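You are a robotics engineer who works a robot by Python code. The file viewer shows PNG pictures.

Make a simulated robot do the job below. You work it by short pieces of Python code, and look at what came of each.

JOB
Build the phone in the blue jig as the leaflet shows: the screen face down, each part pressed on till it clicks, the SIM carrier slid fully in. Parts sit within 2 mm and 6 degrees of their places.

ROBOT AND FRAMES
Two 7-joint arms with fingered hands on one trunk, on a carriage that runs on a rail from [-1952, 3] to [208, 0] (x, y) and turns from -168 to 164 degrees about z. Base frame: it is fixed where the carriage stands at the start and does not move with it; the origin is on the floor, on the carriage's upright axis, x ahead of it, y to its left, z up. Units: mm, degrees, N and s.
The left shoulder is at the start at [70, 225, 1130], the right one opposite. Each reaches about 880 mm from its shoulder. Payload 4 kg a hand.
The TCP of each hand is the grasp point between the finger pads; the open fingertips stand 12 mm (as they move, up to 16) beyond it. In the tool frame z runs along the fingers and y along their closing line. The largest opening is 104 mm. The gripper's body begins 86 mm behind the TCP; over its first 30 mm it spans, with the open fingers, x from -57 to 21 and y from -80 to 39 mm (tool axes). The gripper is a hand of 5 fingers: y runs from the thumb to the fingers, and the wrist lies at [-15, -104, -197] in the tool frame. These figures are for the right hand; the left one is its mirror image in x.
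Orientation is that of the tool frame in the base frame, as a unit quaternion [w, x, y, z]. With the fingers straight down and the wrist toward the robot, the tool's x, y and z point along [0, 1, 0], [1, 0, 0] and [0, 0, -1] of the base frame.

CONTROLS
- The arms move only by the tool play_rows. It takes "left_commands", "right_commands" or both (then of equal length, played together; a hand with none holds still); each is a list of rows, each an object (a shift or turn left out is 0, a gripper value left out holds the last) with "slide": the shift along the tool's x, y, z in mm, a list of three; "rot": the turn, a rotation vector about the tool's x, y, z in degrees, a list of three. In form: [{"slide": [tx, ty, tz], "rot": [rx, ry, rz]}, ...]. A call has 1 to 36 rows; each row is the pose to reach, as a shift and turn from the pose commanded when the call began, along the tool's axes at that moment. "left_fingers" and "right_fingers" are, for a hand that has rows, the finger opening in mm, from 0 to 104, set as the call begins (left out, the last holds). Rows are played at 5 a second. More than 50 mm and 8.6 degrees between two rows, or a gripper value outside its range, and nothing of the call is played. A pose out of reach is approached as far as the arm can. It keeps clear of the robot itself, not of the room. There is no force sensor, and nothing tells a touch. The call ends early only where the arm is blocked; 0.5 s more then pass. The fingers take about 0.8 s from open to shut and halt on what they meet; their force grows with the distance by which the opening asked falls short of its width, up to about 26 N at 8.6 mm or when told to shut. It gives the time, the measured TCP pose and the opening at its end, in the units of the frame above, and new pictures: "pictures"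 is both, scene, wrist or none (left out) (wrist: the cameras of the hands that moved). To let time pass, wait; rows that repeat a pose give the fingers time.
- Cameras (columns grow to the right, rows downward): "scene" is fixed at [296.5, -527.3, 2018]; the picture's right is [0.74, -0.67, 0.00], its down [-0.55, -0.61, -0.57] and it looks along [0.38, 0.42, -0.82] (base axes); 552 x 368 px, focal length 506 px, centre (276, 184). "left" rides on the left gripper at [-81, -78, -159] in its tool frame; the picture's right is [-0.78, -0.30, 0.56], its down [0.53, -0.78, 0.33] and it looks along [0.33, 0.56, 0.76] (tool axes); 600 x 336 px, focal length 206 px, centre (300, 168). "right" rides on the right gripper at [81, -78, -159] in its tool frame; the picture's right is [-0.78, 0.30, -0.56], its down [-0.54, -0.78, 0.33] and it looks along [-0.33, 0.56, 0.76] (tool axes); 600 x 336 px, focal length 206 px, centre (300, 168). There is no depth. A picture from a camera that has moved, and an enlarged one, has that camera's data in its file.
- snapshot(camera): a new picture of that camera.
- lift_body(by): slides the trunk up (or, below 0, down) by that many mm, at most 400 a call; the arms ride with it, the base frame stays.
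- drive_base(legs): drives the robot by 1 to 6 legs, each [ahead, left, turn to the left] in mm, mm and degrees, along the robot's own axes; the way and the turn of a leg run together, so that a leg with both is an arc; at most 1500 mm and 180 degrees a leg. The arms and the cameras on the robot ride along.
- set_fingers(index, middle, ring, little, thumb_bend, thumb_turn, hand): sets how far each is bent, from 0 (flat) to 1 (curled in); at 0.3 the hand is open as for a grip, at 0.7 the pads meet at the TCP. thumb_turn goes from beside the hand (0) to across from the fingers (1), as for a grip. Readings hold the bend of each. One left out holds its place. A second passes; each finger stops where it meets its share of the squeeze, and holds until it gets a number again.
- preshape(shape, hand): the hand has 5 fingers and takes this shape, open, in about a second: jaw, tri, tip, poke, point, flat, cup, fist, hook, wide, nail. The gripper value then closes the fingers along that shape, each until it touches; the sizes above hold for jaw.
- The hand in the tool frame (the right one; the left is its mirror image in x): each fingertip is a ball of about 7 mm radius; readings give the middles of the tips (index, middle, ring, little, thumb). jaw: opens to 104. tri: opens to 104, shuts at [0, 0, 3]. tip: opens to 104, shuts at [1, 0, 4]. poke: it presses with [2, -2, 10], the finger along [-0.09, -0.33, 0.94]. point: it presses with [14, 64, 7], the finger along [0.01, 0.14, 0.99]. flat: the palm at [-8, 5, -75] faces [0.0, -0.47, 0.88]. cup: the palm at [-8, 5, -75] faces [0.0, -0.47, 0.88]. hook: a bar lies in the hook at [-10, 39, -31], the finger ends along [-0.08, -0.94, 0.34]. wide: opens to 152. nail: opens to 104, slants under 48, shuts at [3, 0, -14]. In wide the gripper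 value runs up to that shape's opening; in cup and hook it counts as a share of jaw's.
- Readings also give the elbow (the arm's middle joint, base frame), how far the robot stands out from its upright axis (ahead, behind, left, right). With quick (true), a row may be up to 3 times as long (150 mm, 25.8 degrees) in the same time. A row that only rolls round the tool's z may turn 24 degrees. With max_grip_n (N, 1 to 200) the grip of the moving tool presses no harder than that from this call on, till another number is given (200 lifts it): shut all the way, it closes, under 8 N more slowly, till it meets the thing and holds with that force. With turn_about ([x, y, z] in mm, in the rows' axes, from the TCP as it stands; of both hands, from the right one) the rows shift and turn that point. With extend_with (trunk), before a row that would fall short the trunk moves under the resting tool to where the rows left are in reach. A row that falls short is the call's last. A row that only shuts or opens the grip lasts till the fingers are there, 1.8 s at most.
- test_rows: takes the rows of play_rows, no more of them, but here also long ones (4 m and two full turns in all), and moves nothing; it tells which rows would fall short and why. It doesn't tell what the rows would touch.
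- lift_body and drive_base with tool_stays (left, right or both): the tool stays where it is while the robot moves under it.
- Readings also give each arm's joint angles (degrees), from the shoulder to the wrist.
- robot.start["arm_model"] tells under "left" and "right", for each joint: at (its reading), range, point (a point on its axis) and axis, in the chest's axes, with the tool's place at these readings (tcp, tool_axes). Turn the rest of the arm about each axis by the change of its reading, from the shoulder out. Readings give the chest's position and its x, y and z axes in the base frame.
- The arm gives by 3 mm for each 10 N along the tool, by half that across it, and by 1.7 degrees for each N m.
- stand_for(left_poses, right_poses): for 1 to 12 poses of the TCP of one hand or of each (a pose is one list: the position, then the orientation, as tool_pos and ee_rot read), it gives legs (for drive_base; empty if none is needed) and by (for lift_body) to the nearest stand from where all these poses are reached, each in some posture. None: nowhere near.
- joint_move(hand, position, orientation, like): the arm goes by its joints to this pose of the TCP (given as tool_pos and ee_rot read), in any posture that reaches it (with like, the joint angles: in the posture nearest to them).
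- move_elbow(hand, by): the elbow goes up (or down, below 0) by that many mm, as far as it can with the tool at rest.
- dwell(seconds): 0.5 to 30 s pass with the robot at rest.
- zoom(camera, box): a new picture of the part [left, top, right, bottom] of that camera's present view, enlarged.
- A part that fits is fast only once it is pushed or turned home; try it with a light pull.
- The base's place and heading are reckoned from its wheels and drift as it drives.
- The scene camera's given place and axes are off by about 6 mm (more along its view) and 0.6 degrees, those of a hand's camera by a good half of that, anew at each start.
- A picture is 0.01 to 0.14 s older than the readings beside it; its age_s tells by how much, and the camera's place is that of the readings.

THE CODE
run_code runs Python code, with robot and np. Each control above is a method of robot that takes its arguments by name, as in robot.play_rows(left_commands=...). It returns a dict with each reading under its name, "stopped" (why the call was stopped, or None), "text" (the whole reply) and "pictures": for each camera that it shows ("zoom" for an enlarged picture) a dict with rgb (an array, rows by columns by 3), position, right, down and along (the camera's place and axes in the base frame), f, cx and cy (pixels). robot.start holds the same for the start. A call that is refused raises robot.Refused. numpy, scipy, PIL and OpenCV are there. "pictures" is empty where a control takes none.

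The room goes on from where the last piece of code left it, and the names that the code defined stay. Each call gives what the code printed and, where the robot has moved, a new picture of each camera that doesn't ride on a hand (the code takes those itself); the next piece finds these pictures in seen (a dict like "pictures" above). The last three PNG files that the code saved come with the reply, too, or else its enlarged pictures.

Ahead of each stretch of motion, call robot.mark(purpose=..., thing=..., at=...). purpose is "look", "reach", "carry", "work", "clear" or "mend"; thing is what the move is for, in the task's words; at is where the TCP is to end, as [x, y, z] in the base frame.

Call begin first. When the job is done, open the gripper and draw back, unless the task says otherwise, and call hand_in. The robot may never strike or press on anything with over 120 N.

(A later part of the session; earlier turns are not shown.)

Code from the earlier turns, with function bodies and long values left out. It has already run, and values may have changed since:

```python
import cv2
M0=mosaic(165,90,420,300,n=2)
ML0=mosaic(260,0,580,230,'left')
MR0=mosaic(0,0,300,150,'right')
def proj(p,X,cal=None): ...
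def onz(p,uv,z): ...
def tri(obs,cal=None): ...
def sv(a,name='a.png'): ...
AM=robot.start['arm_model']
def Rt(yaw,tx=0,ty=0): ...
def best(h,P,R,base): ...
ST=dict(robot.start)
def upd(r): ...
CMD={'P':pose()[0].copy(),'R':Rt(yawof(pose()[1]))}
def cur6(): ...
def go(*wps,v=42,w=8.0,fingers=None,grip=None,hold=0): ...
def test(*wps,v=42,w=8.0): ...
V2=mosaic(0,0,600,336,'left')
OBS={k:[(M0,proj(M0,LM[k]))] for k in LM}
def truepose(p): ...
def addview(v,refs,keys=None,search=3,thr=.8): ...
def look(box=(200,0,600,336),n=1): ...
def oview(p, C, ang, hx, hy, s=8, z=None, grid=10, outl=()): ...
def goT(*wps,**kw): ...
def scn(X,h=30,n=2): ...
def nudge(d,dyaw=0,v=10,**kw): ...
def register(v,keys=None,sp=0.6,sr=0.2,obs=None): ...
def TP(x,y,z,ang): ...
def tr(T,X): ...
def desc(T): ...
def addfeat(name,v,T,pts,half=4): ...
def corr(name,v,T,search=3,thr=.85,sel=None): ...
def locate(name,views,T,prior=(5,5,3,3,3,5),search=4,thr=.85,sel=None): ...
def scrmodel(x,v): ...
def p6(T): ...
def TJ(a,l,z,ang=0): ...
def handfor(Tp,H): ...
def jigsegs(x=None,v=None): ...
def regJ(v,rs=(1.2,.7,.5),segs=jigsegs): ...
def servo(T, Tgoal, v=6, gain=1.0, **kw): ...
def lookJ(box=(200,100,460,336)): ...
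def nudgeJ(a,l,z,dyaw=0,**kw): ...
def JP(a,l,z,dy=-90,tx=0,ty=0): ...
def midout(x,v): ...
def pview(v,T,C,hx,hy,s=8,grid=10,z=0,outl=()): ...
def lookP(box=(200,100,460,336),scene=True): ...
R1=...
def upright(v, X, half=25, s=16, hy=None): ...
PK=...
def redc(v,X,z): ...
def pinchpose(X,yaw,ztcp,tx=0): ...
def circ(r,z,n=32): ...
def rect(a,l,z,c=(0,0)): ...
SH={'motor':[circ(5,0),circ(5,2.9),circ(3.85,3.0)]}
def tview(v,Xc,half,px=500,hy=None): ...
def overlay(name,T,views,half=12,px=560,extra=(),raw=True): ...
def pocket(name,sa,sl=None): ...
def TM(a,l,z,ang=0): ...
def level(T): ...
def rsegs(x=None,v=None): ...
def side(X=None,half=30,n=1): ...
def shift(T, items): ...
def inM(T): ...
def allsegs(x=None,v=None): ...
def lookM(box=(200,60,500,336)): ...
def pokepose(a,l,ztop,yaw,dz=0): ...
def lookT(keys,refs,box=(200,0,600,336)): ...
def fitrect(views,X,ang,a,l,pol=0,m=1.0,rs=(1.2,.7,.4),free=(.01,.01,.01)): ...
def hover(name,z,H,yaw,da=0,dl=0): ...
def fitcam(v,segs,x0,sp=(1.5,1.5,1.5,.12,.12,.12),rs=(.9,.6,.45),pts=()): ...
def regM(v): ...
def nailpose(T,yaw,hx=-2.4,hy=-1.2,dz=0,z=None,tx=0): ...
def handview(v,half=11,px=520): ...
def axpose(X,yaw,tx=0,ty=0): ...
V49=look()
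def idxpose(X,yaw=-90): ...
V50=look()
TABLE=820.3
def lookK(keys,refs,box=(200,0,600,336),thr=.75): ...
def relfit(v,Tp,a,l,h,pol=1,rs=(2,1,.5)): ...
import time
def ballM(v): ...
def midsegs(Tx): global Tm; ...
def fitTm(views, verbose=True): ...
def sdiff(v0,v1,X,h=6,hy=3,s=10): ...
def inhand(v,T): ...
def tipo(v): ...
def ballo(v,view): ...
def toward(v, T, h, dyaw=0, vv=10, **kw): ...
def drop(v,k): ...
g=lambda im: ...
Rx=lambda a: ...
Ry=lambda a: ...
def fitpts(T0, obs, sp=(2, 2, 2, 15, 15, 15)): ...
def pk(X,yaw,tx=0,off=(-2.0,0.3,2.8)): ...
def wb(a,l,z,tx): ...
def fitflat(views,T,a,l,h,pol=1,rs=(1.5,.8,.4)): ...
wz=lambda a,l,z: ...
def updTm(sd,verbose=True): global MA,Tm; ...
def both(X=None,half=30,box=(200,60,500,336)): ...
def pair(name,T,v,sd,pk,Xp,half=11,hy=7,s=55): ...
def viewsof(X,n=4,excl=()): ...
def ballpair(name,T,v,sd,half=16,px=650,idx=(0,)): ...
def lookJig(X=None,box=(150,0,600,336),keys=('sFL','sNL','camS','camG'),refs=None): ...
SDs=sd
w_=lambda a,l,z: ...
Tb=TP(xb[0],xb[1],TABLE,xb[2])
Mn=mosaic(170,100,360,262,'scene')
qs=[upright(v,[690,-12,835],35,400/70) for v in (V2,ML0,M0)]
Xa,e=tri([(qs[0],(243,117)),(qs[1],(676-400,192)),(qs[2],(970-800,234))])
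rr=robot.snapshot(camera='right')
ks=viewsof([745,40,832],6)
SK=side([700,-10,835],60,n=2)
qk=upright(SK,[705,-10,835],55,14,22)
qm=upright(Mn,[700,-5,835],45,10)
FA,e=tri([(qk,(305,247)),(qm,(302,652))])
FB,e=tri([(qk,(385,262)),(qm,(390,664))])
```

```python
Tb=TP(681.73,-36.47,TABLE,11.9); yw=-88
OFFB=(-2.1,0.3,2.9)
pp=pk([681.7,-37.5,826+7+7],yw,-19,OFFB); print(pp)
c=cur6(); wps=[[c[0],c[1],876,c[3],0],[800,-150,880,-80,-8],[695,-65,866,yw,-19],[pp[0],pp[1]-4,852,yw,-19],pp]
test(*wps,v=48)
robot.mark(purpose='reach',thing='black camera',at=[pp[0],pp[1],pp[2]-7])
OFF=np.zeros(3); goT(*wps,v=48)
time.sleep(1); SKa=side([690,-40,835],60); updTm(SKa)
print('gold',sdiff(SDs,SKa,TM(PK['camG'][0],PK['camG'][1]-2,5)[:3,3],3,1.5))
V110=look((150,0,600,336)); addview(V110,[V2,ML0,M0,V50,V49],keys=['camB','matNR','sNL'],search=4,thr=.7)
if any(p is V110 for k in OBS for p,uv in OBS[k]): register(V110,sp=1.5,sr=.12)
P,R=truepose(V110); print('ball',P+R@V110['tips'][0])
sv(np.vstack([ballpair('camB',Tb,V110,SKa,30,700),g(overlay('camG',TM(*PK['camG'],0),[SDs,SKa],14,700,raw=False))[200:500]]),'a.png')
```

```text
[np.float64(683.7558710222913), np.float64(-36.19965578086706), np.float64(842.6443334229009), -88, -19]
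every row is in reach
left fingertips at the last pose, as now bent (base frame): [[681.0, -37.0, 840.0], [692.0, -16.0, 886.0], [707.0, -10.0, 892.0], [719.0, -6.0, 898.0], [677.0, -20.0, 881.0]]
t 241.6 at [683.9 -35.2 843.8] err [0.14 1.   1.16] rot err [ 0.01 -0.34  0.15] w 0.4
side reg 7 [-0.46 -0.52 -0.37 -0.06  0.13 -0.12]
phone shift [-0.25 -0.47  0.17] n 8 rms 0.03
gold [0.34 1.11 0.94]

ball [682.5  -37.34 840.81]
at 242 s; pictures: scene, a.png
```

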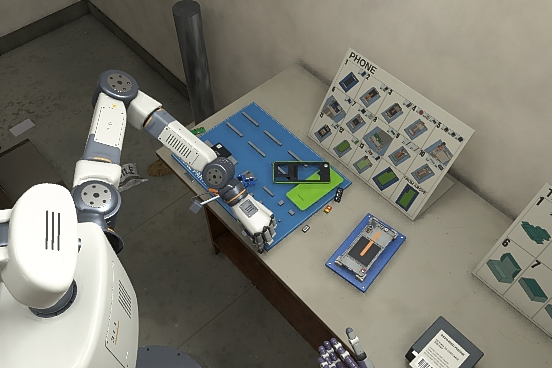

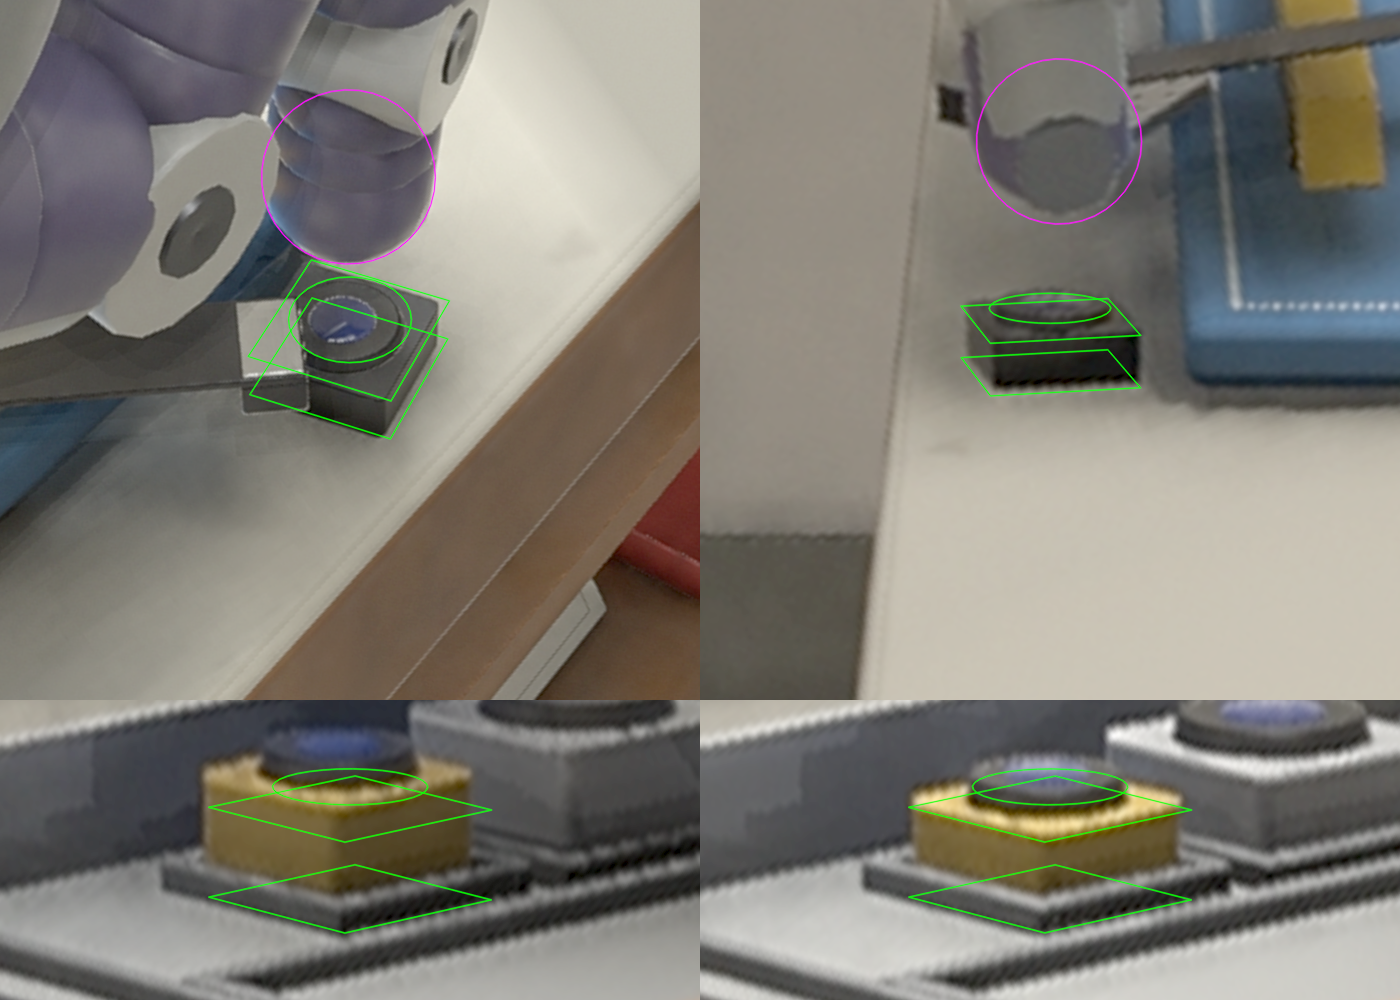

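```python
robot.mark(purpose='carry',thing='black camera',at=[690,-82,832])
nudge([-0.5,0.3,-10.8],v=6)
time.sleep(1); SKb=side([690,-40,835],60); V111=look((150,0,600,336)); P,R=truepose(V111); print('ball',P+R@V111['tips'][0],V111['tips'][0])
sv(ballpair('camB',Tb,V111,SKb,24,700),'a.png')
```

```text
t 242.5 at [682.4 -36.  834.9] err [-0.86 -0.1   3.06] rot err [ 0.11 -0.02 -0.02] w 0.4
side reg 7 [-1.1  -0.26  0.11 -0.07  0.08 -0.11]
ball [680.85 -37.37 832.92] [-1.6  0.6  2.3]
at 243 s; pictures: scene, a.png
```

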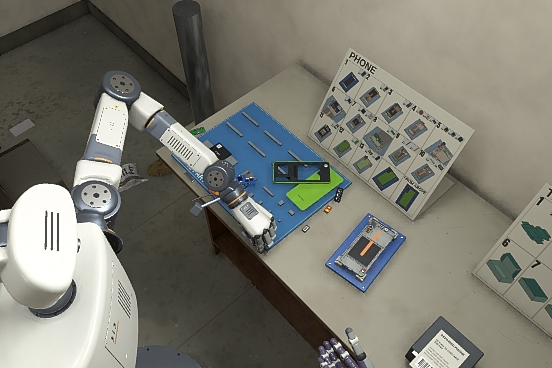

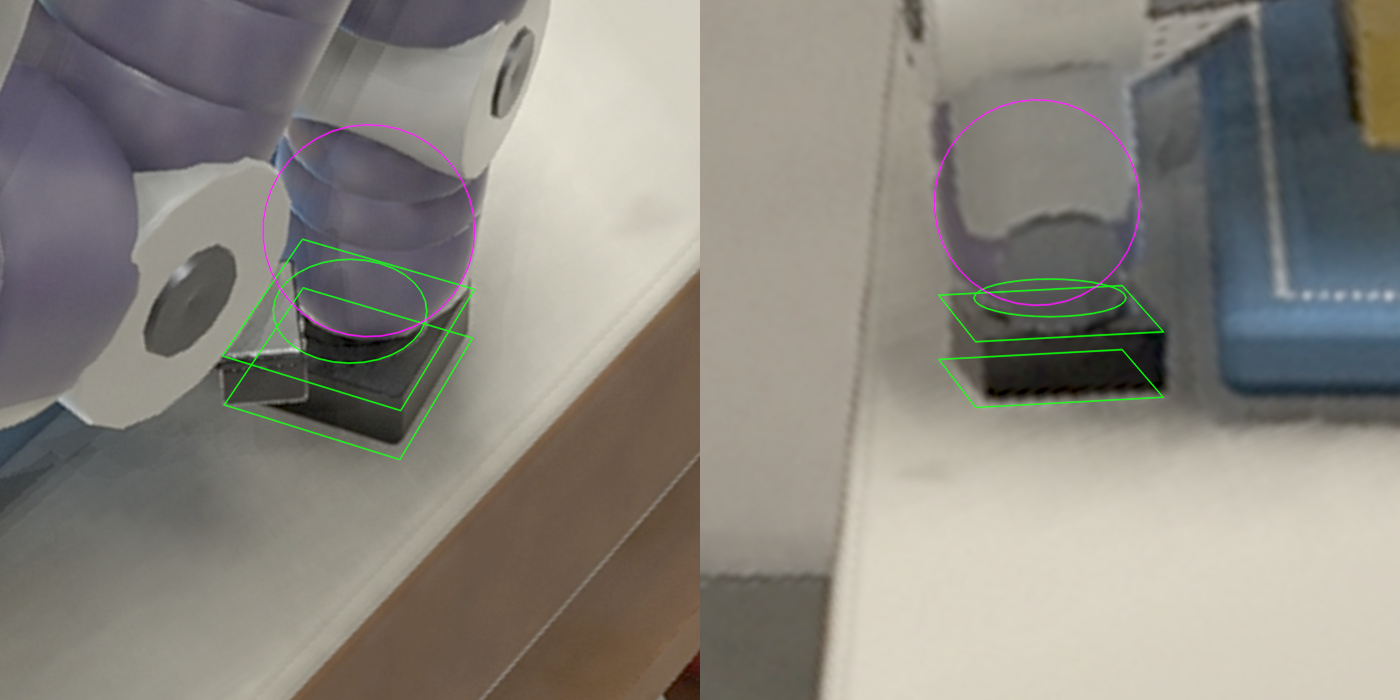

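```python
nudge([0.8,-14,-0.5],v=4)
time.sleep(1); SKb=side([690,-40,835],60); V112=look((150,0,600,336)); P,R=truepose(V112); b=P+R@V112['tips'][0]; print('ball',b,V112['tips'][0])
sv(ballpair('camB',TP(682,-49,TABLE,11.9),V112,SKb,26,700),'a.png')
```

```text
t 244.9 at [684.6 -49.9 831.8] err [ 0.54 -0.    0.46] rot err [ 0.11 -0.11  0.11] w 0.4
side reg 7 [-0.99 -0.19  0.14 -0.08  0.09 -0.11]
ball [682.86 -51.46 830.2 ] [-1.8  0.9  2. ]
at 245 s; pictures: scene, a.png
```

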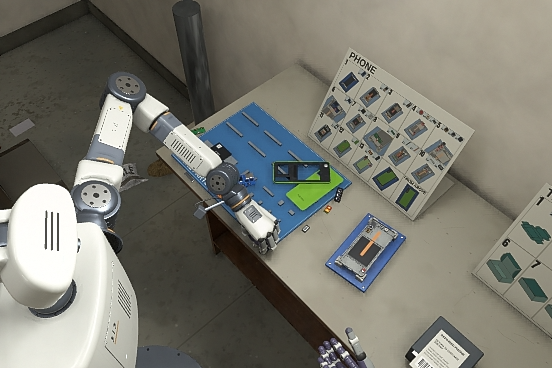

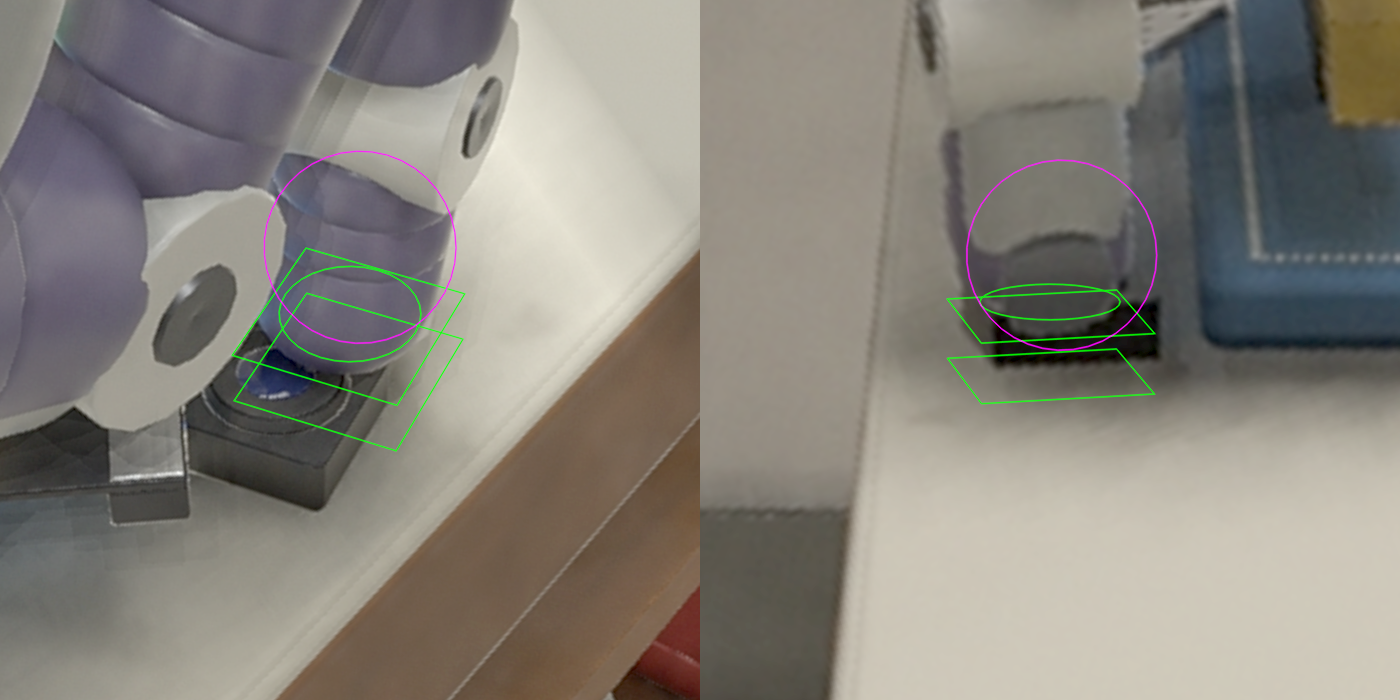

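```python
Tb=TP(682.3,-40,TABLE,11.9)
c=cur6(); b0=CMD['P']+CMD['R']@np.array(OFFB)
robot.mark(purpose='mend',thing='black camera',at=[684,-36,842])
go(pk(b0+[0,0,6],yw,-16,OFFB),pk([682,-44,841],-82,0,OFFB),pk([681.3,-38.5,840],-78,15,OFFB),v=10,w=6)
time.sleep(1); SKb=side([690,-40,835],60); V113=look((150,0,600,336)); P,R=truepose(V113); b=P+R@V113['tips'][0]; print('ball',b,V113['tips'][0])
Mk=scn([682,-35,830],20)
sv(ballpair('camB',Tb,V113,SKb,26,700),'a.png'); sv(g(upright(Mk,[682,-35,830],26,12)['rgb']),'b.png')
```

```text
t 247.3 at [682.2 -38.  843.6] err [-1.25  0.51  0.72] rot err [ 0.06 -0.32  0.11] w 0.4
side reg 7 [-0.67 -0.46 -0.03 -0.07  0.11 -0.09]
ball [679.86 -37.49 841.06] [-2.2 -0.3  2.7]
at 247 s; pictures: scene, a.png, b.png
```

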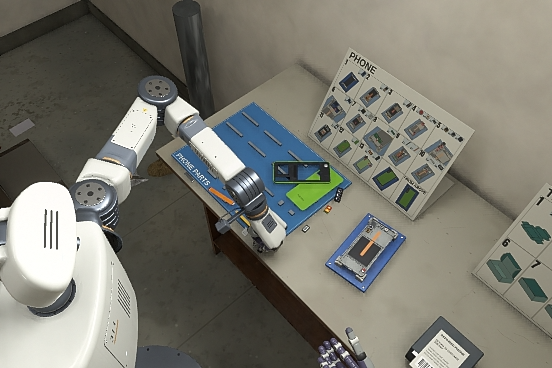

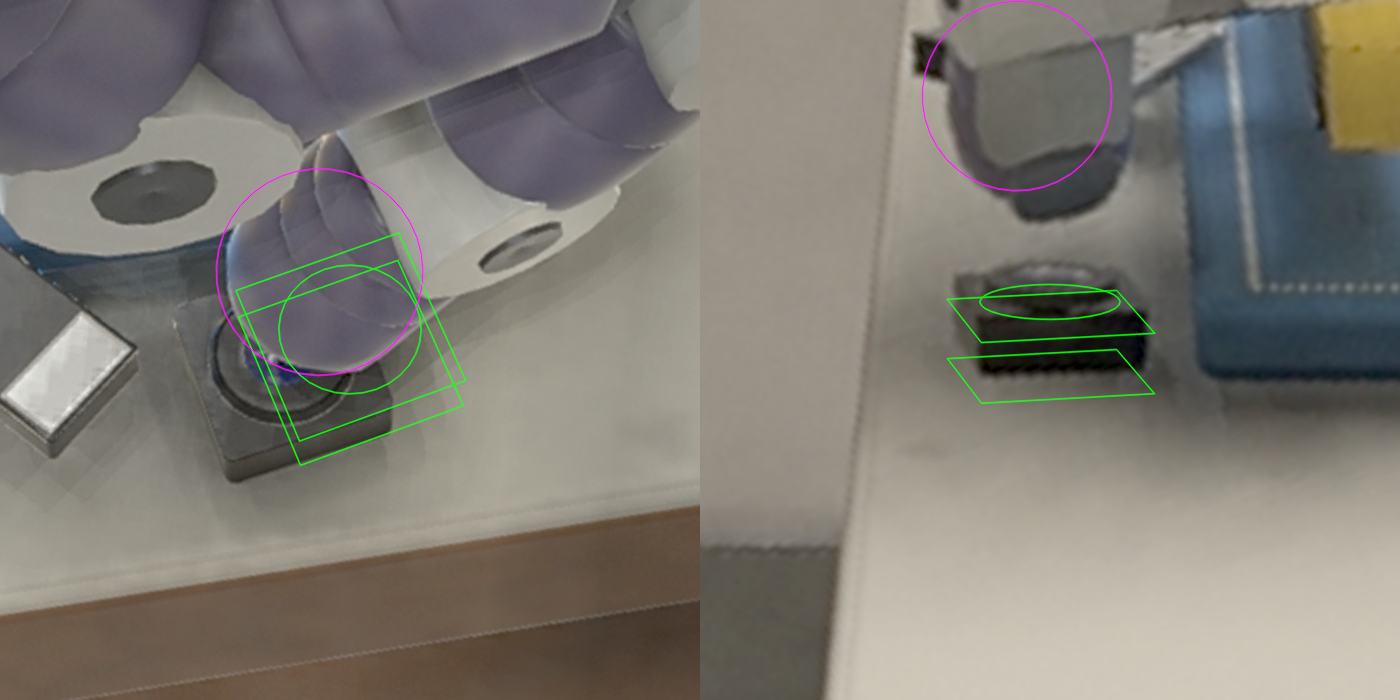

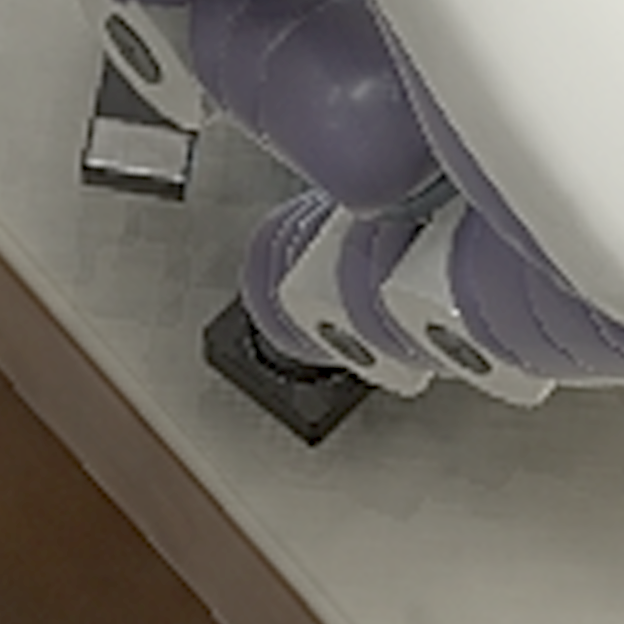

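```python
u=np.array([np.cos(np.radians(41)),np.sin(np.radians(41)),0]); E=np.array([675.0,-20.3,840.3])
robot.mark(purpose='work',thing='black flex',at=list(E+17*u))
OFF=np.array([-0.3,0.3,0.7])
goT(pk([673,-36,840.3],-78,15,OFFB),pk(E-11*u,-78,15,OFFB),v=8)
time.sleep(1); SKb=side([690,-20,835],60); V114=look((150,0,600,336)); P,R=truepose(V114); b=P+R@V114['tips'][0]; print('ball',b,V114['tips'][0])
SH['fxB']=[rect(93.5,8.7,0)]; Tf=TP(710.4,10.3,841.5,41)
SH['fe']=[tr(np.linalg.inv(TP(*E,0))@Tf,rect(93.5,8.7,0))]
sv(ballpair('fe',TP(*E,0),V114,SKb,26,700),'a.png')
```

```text
t 248.4 at [668.5 -27.  841.7] err [-0.65  0.83 -0.78] rot err [ 0.06 -0.32  0.11] w 0.4
side reg 7 [-0.87 -0.25  0.11 -0.07  0.1  -0.1 ]
ball [666.16 -26.49 839.16] [-2.2 -0.3  2.7]
at 248 s; pictures: scene, a.png
```

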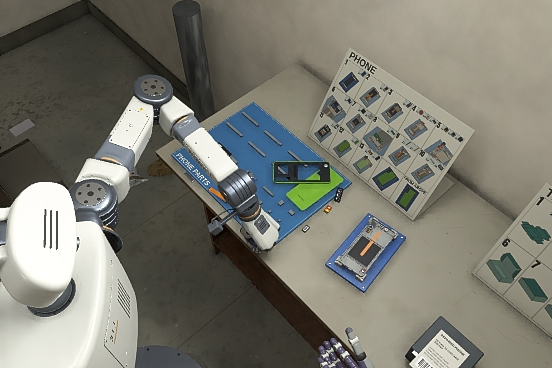

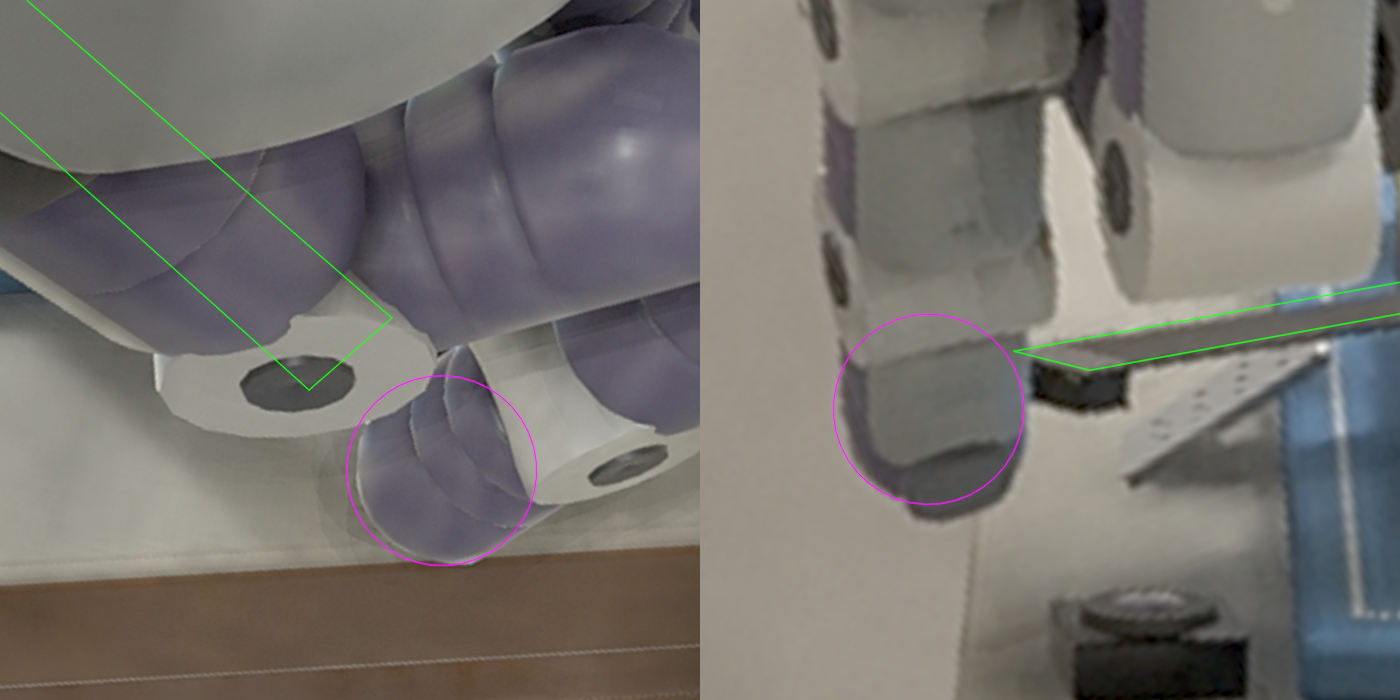

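```python
c=cur6(); d0=np.array([0.2,-0.6,0]); w_=lambda s,z:list(c+np.r_[d0+s*u+[0,0,z],0,0,0])
go(w_(3,1.8),w_(12,3.5),w_(27,5.2),v=4)
time.sleep(1); SKb=side([710,0,835],70); V115=look((150,0,600,336)); P,R=truepose(V115); b=P+R@V115['tips'][0]; print('ball',b,V115['tips'][0])
Mk=scn([720,15,835],40)
sv(np.vstack([g(upright(SKb,[720,5,835],60,11,22)['rgb']),np.hstack([g(oview(Mk,[720,15,835],0,66,66,5))[:660,:660],g(upright(V115,[700,0,835],55,6)['rgb'])])]),'a.png')
```

```text
t 250.3 at [688.9  -9.1 846.1] err [-0.83  1.62 -1.58] rot err [ 0.06 -0.32  0.11] w 0.4
side reg 7 [-0.83 -0.28 -0.06 -0.07  0.1  -0.11]
ball [686.56  -8.59 843.56] [-2.2 -0.3  2.7]
at 251 s; pictures: scene, a.png
```

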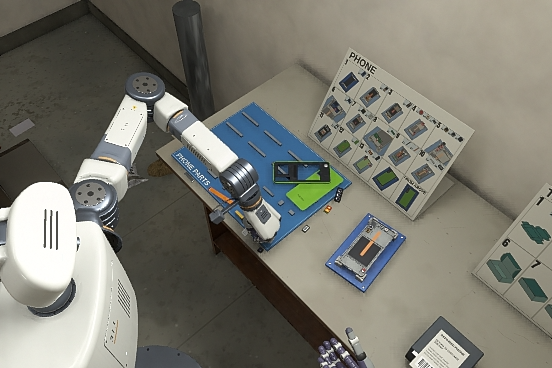

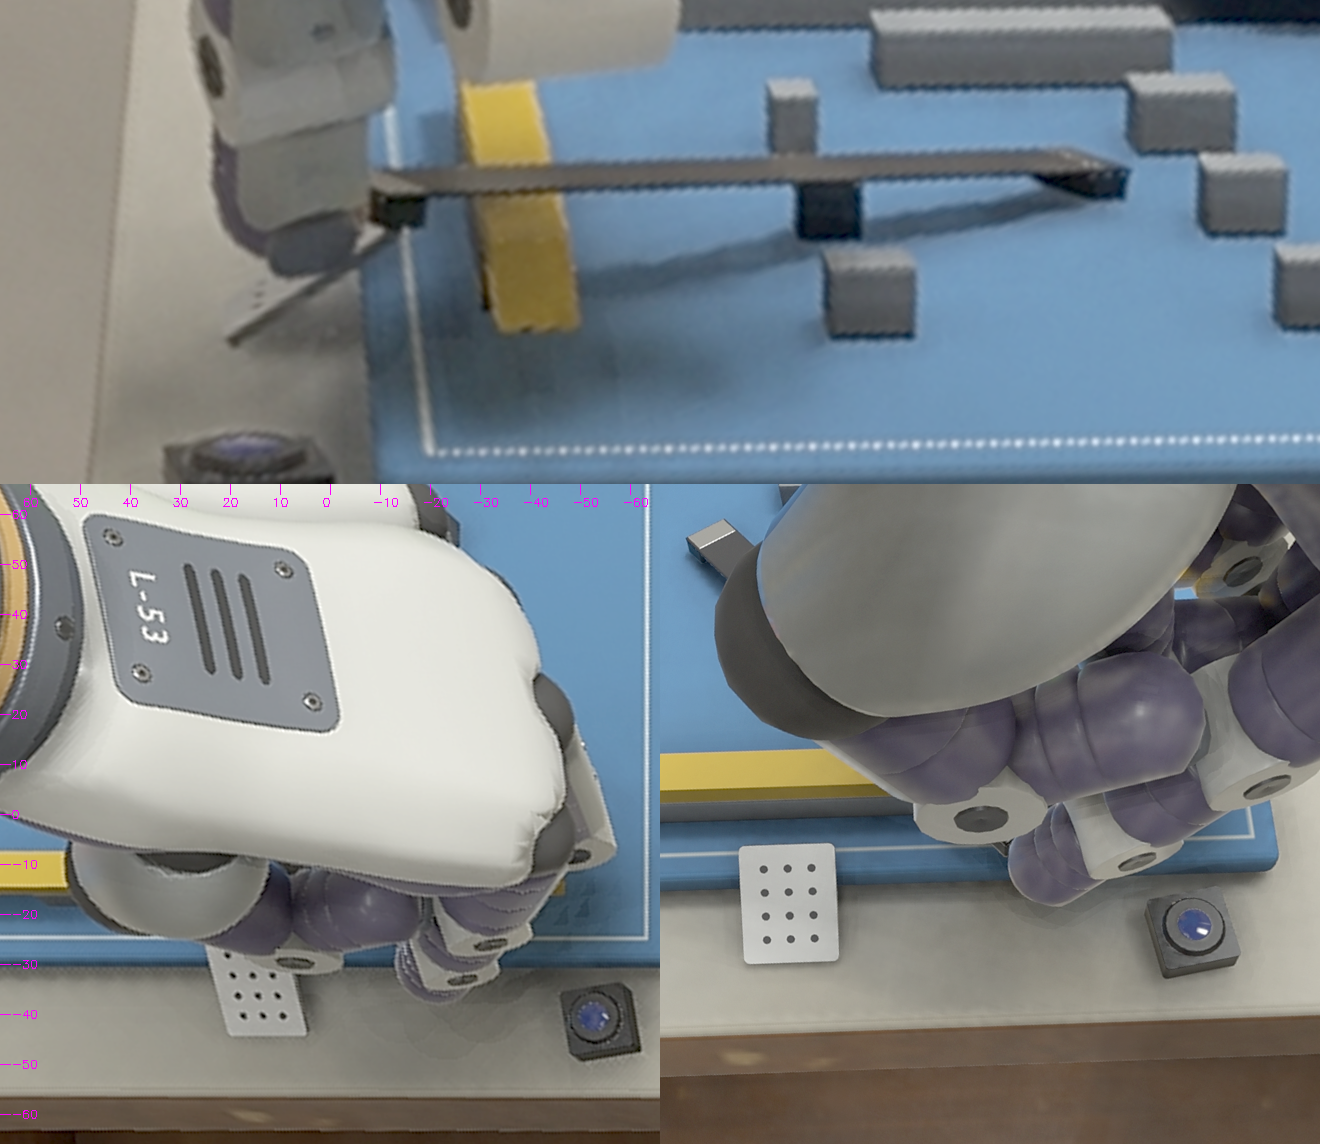

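```python
addview(V115,[V2,ML0,M0,V50,V49],keys=['matNR'],search=4,thr=.7)
SS=[(np.array([692.6,-45,828.]),np.array([692.6,20,828.]),0)]
xs=fitrect([Mk],[682,-35.5,824.7],12,13,13,0,rs=(1.5,.8,.5)); xo=fitrect([M0],[681.7,-36.5,824.7],12,13,13,0,rs=(1.2,.8,.5))
print(xs-xo)
Tb=TP(681.73+xs[0]-xo[0],-36.47+xs[1]-xo[1],TABLE,11.9+xs[2]-xo[2]); print(desc(Tb))
xl=fitrect([V115],[*Tb[:2,3],824.7],desc(Tb)[3],13,13,0,rs=(1.5,.8,.5))
sv(g(overlay('camB',Tb,[Mk,V115,SKb],14,480,raw=False)),'a.png')
```

```text
fit [682.79 -35.35  10.    13.    13.   824.7 ] n 21 inl 0.90 mad 0.03
fit [682.08 -35.97  11.52  13.    13.   824.7 ] n 20 inl 0.90 mad 0.05
[ 0.71  0.62 -1.52  0.   -0.   -0.  ]
[682.44 -35.85 820.3   10.38   0.     0.  ]
fit [681.58 -36.06  10.5   13.    13.   824.7 ] n 31 inl 0.77 mad 0.08
at 251 s; pictures: a.png
```

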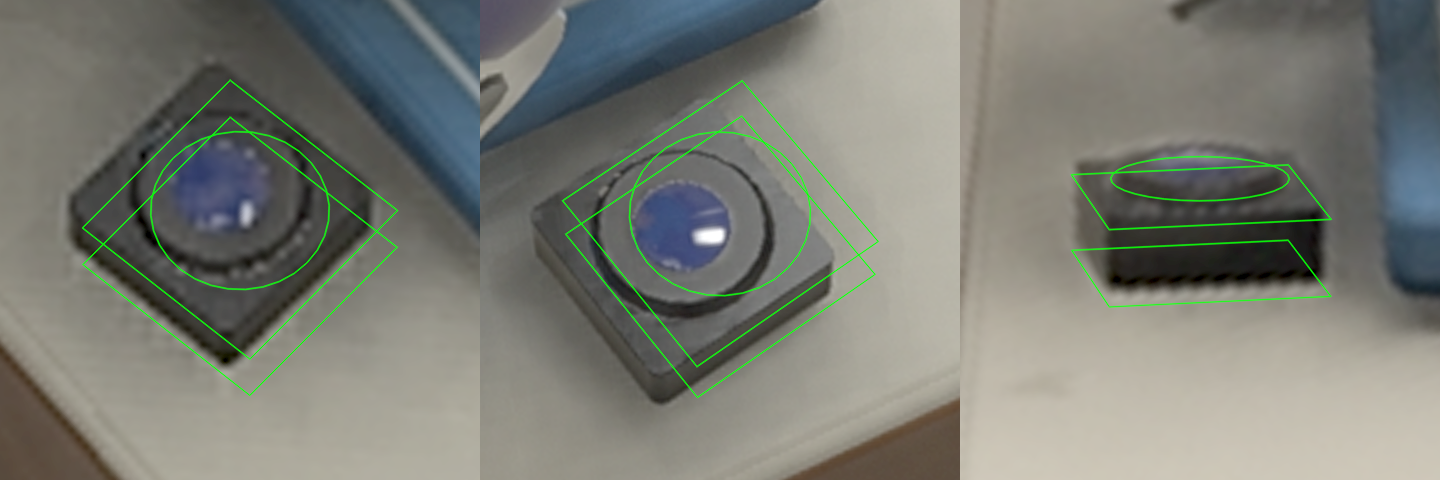

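```python
SH['camB']=[rect(13,13,0),rect(13,13,4.2),circ(5.2,5.3)]
Tb=TP(682.4,-34.1,TABLE,10.4); yw=10.4-90+5
hv=nailpose(Tb,yw,-3.0,-1.2,11); OFF=np.array([-0.5,0.7,0.5])
robot.mark(purpose='reach',thing='black camera',at=nailpose(Tb,yw,-3.0,-1.2,1.8)[:3])
c=cur6()
go(list(c+np.r_[-5*u+[0,0,3],0,-1,0]),[hv[0],hv[1],872,yw,0],v=25,w=6)
upd(robot.preshape(shape='nail',hand='left'))
goT([hv[0],hv[1],866,yw],v=2,fingers=14,grip=10)
print(ST['left_fingertips'])
goT(hv,v=14)
time.sleep(1); SKb=side([690,-30,835],60); V116=look((150,0,600,336)); print(desc(inhand(V116,Tb)),V116['tips'][[0,4]])
sv(ballpair('camB',Tb,V116,SKb,26,700,(0,1)),'a.png')
```

```text
t 251.8 at [684.4 -34.9 871.2] err [-1.21 -0.44 -0.8 ] rot err [-0.02  0.11  0.11] w 0.4
t 255.8 at [685.4 -36.  866.6] err [-0.71 -0.84  1.1 ] rot err [-0.02  0.11  0.  ] w 14.6
[[-3.3, 15.3, -13.0], [8.4, -3.7, -46.4], [25.3, -7.4, -55.4], [37.1, -8.6, -62.6], [-2.1, -14.7, -14.6]]
t 257.1 at [685.2 -35.7 823.7] err [-0.91 -0.54  0.5 ] rot err [0.1  0.13 0.  ] w 14.6
side reg 7 [-0.82 -0.29  0.06 -0.08  0.11 -0.11]
[ -2.27  -2.28   3.41   5.     0.11 179.88] [[ -3.3  15.3 -13. ]
 [ -2.1 -14.7 -14.6]]
at 257 s; pictures: scene, a.png
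```

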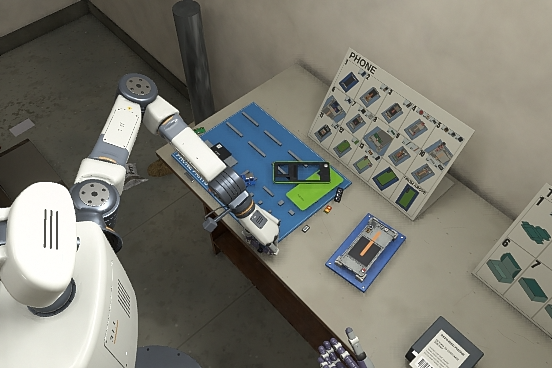

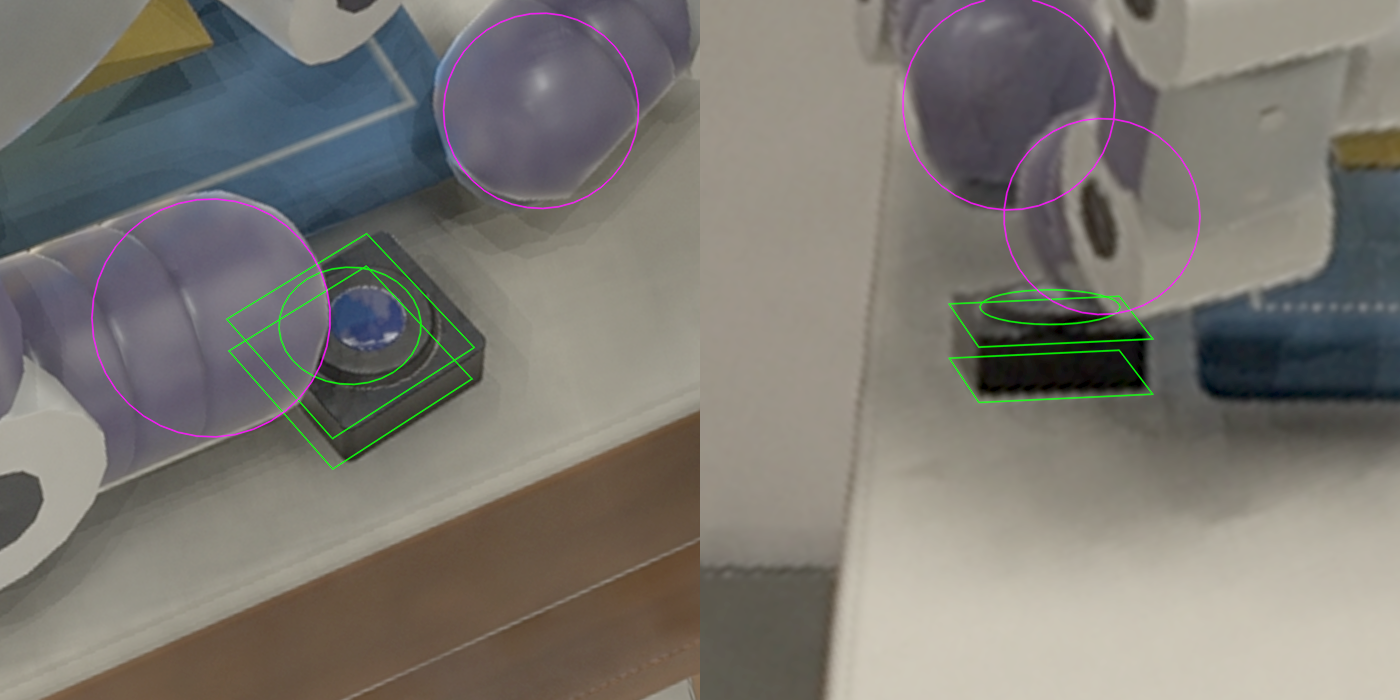

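```python
nudge(CMD['R']@np.array([-0.7,-0.3,8.9]),v=5)
time.sleep(1); SKb=side([690,-30,835],60); V117=look((150,0,600,336)); print(desc(inhand(V117,Tb)),V117['tips'][[0,4]])
sv(ballpair('camB',Tb,V117,SKb,22,700,(0,1)),'a.png')
```

```text
t 258.1 at [685.7 -36.1 817.3] err [ 0.34 -1.04  3.  ] rot err [-0.02  0.11  0.  ] w 14.7
side reg 7 [-1.01 -0.39  0.04 -0.06  0.09 -0.1 ]
[ -2.66  -2.81  -2.99   5.     0.11 179.99] [[ -3.4  13.5 -13.7]
 [ -2.1 -14.7 -14.6]]
at 258 s; pictures: scene, a.png
```

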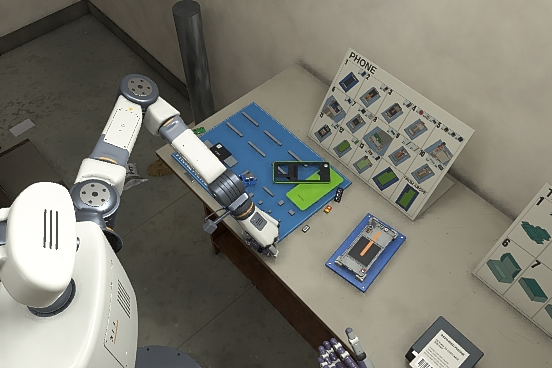

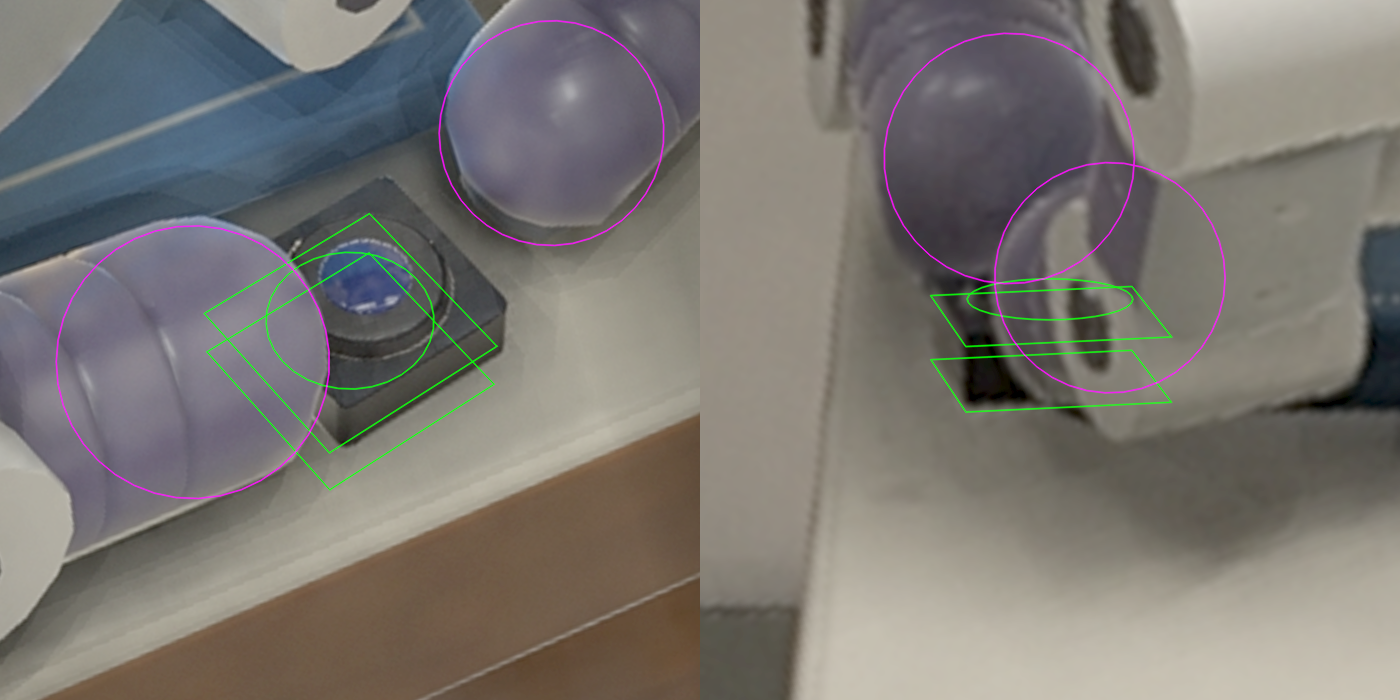

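```python
nudge([0,0.3,-0.3],v=5,fingers=10.8,grip=10,hold=2)
time.sleep(1); SKb=side([690,-30,835],60); V118=look((150,0,600,336)); print(desc(inhand(V118,Tb)),V118['tips'][[0,4]])
sv(ballpair('camB',Tb,V118,SKb,22,700,(0,1)),'a.png')
```

```text
t 259.5 at [685.3 -35.6 816.9] err [-0.06 -0.84  2.9 ] rot err [-0.02  0.11  0.  ] w 10.9
side reg 7 [-0.93 -0.36  0.02 -0.07  0.1  -0.11]
[ -2.4   -2.22  -3.39   5.     0.11 179.99] [[ -3.2  12.5 -14.1]
 [ -3.5 -12.  -15. ]]
at 260 s; pictures: scene, a.png
```

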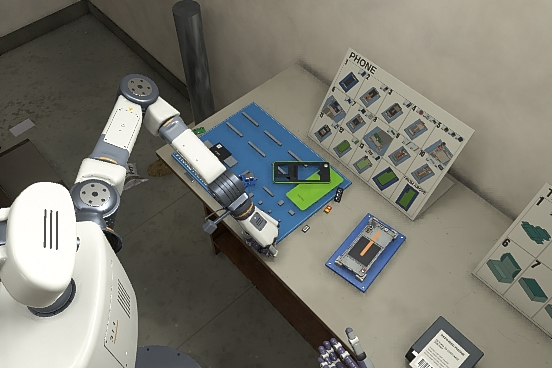

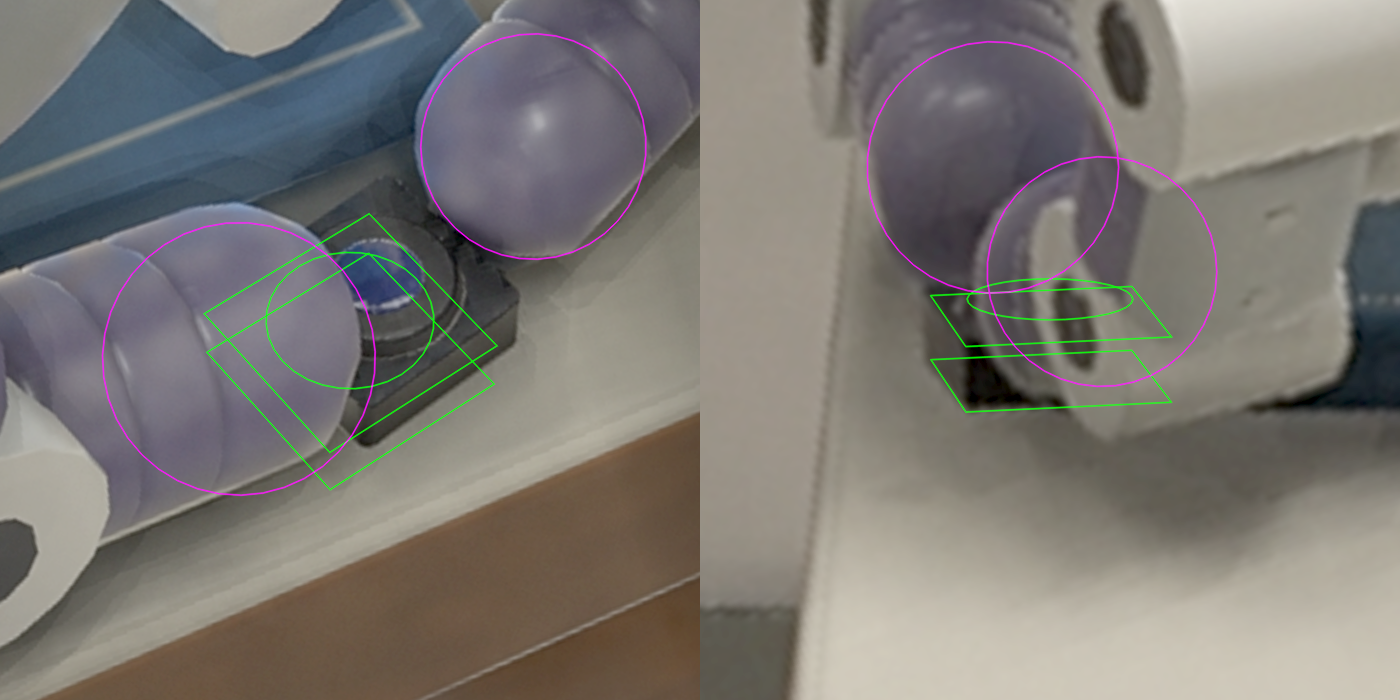

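```python
def segsK():
    S=[]
    return S
sv(g(cv2.resize(V118['rgb'],None,fx=.45,fy=.45,interpolation=cv2.INTER_AREA)),'a.png')
ims=[oview(v,[690,-20,828],0,40,70,5.5) for v in (V115,V116,V117,V118)]
sv(g(np.vstack([np.hstack(ims[:2]),np.hstack(ims[2:])])),'b.png')
```

```text
at 260 s; pictures: a.png, b.png
```

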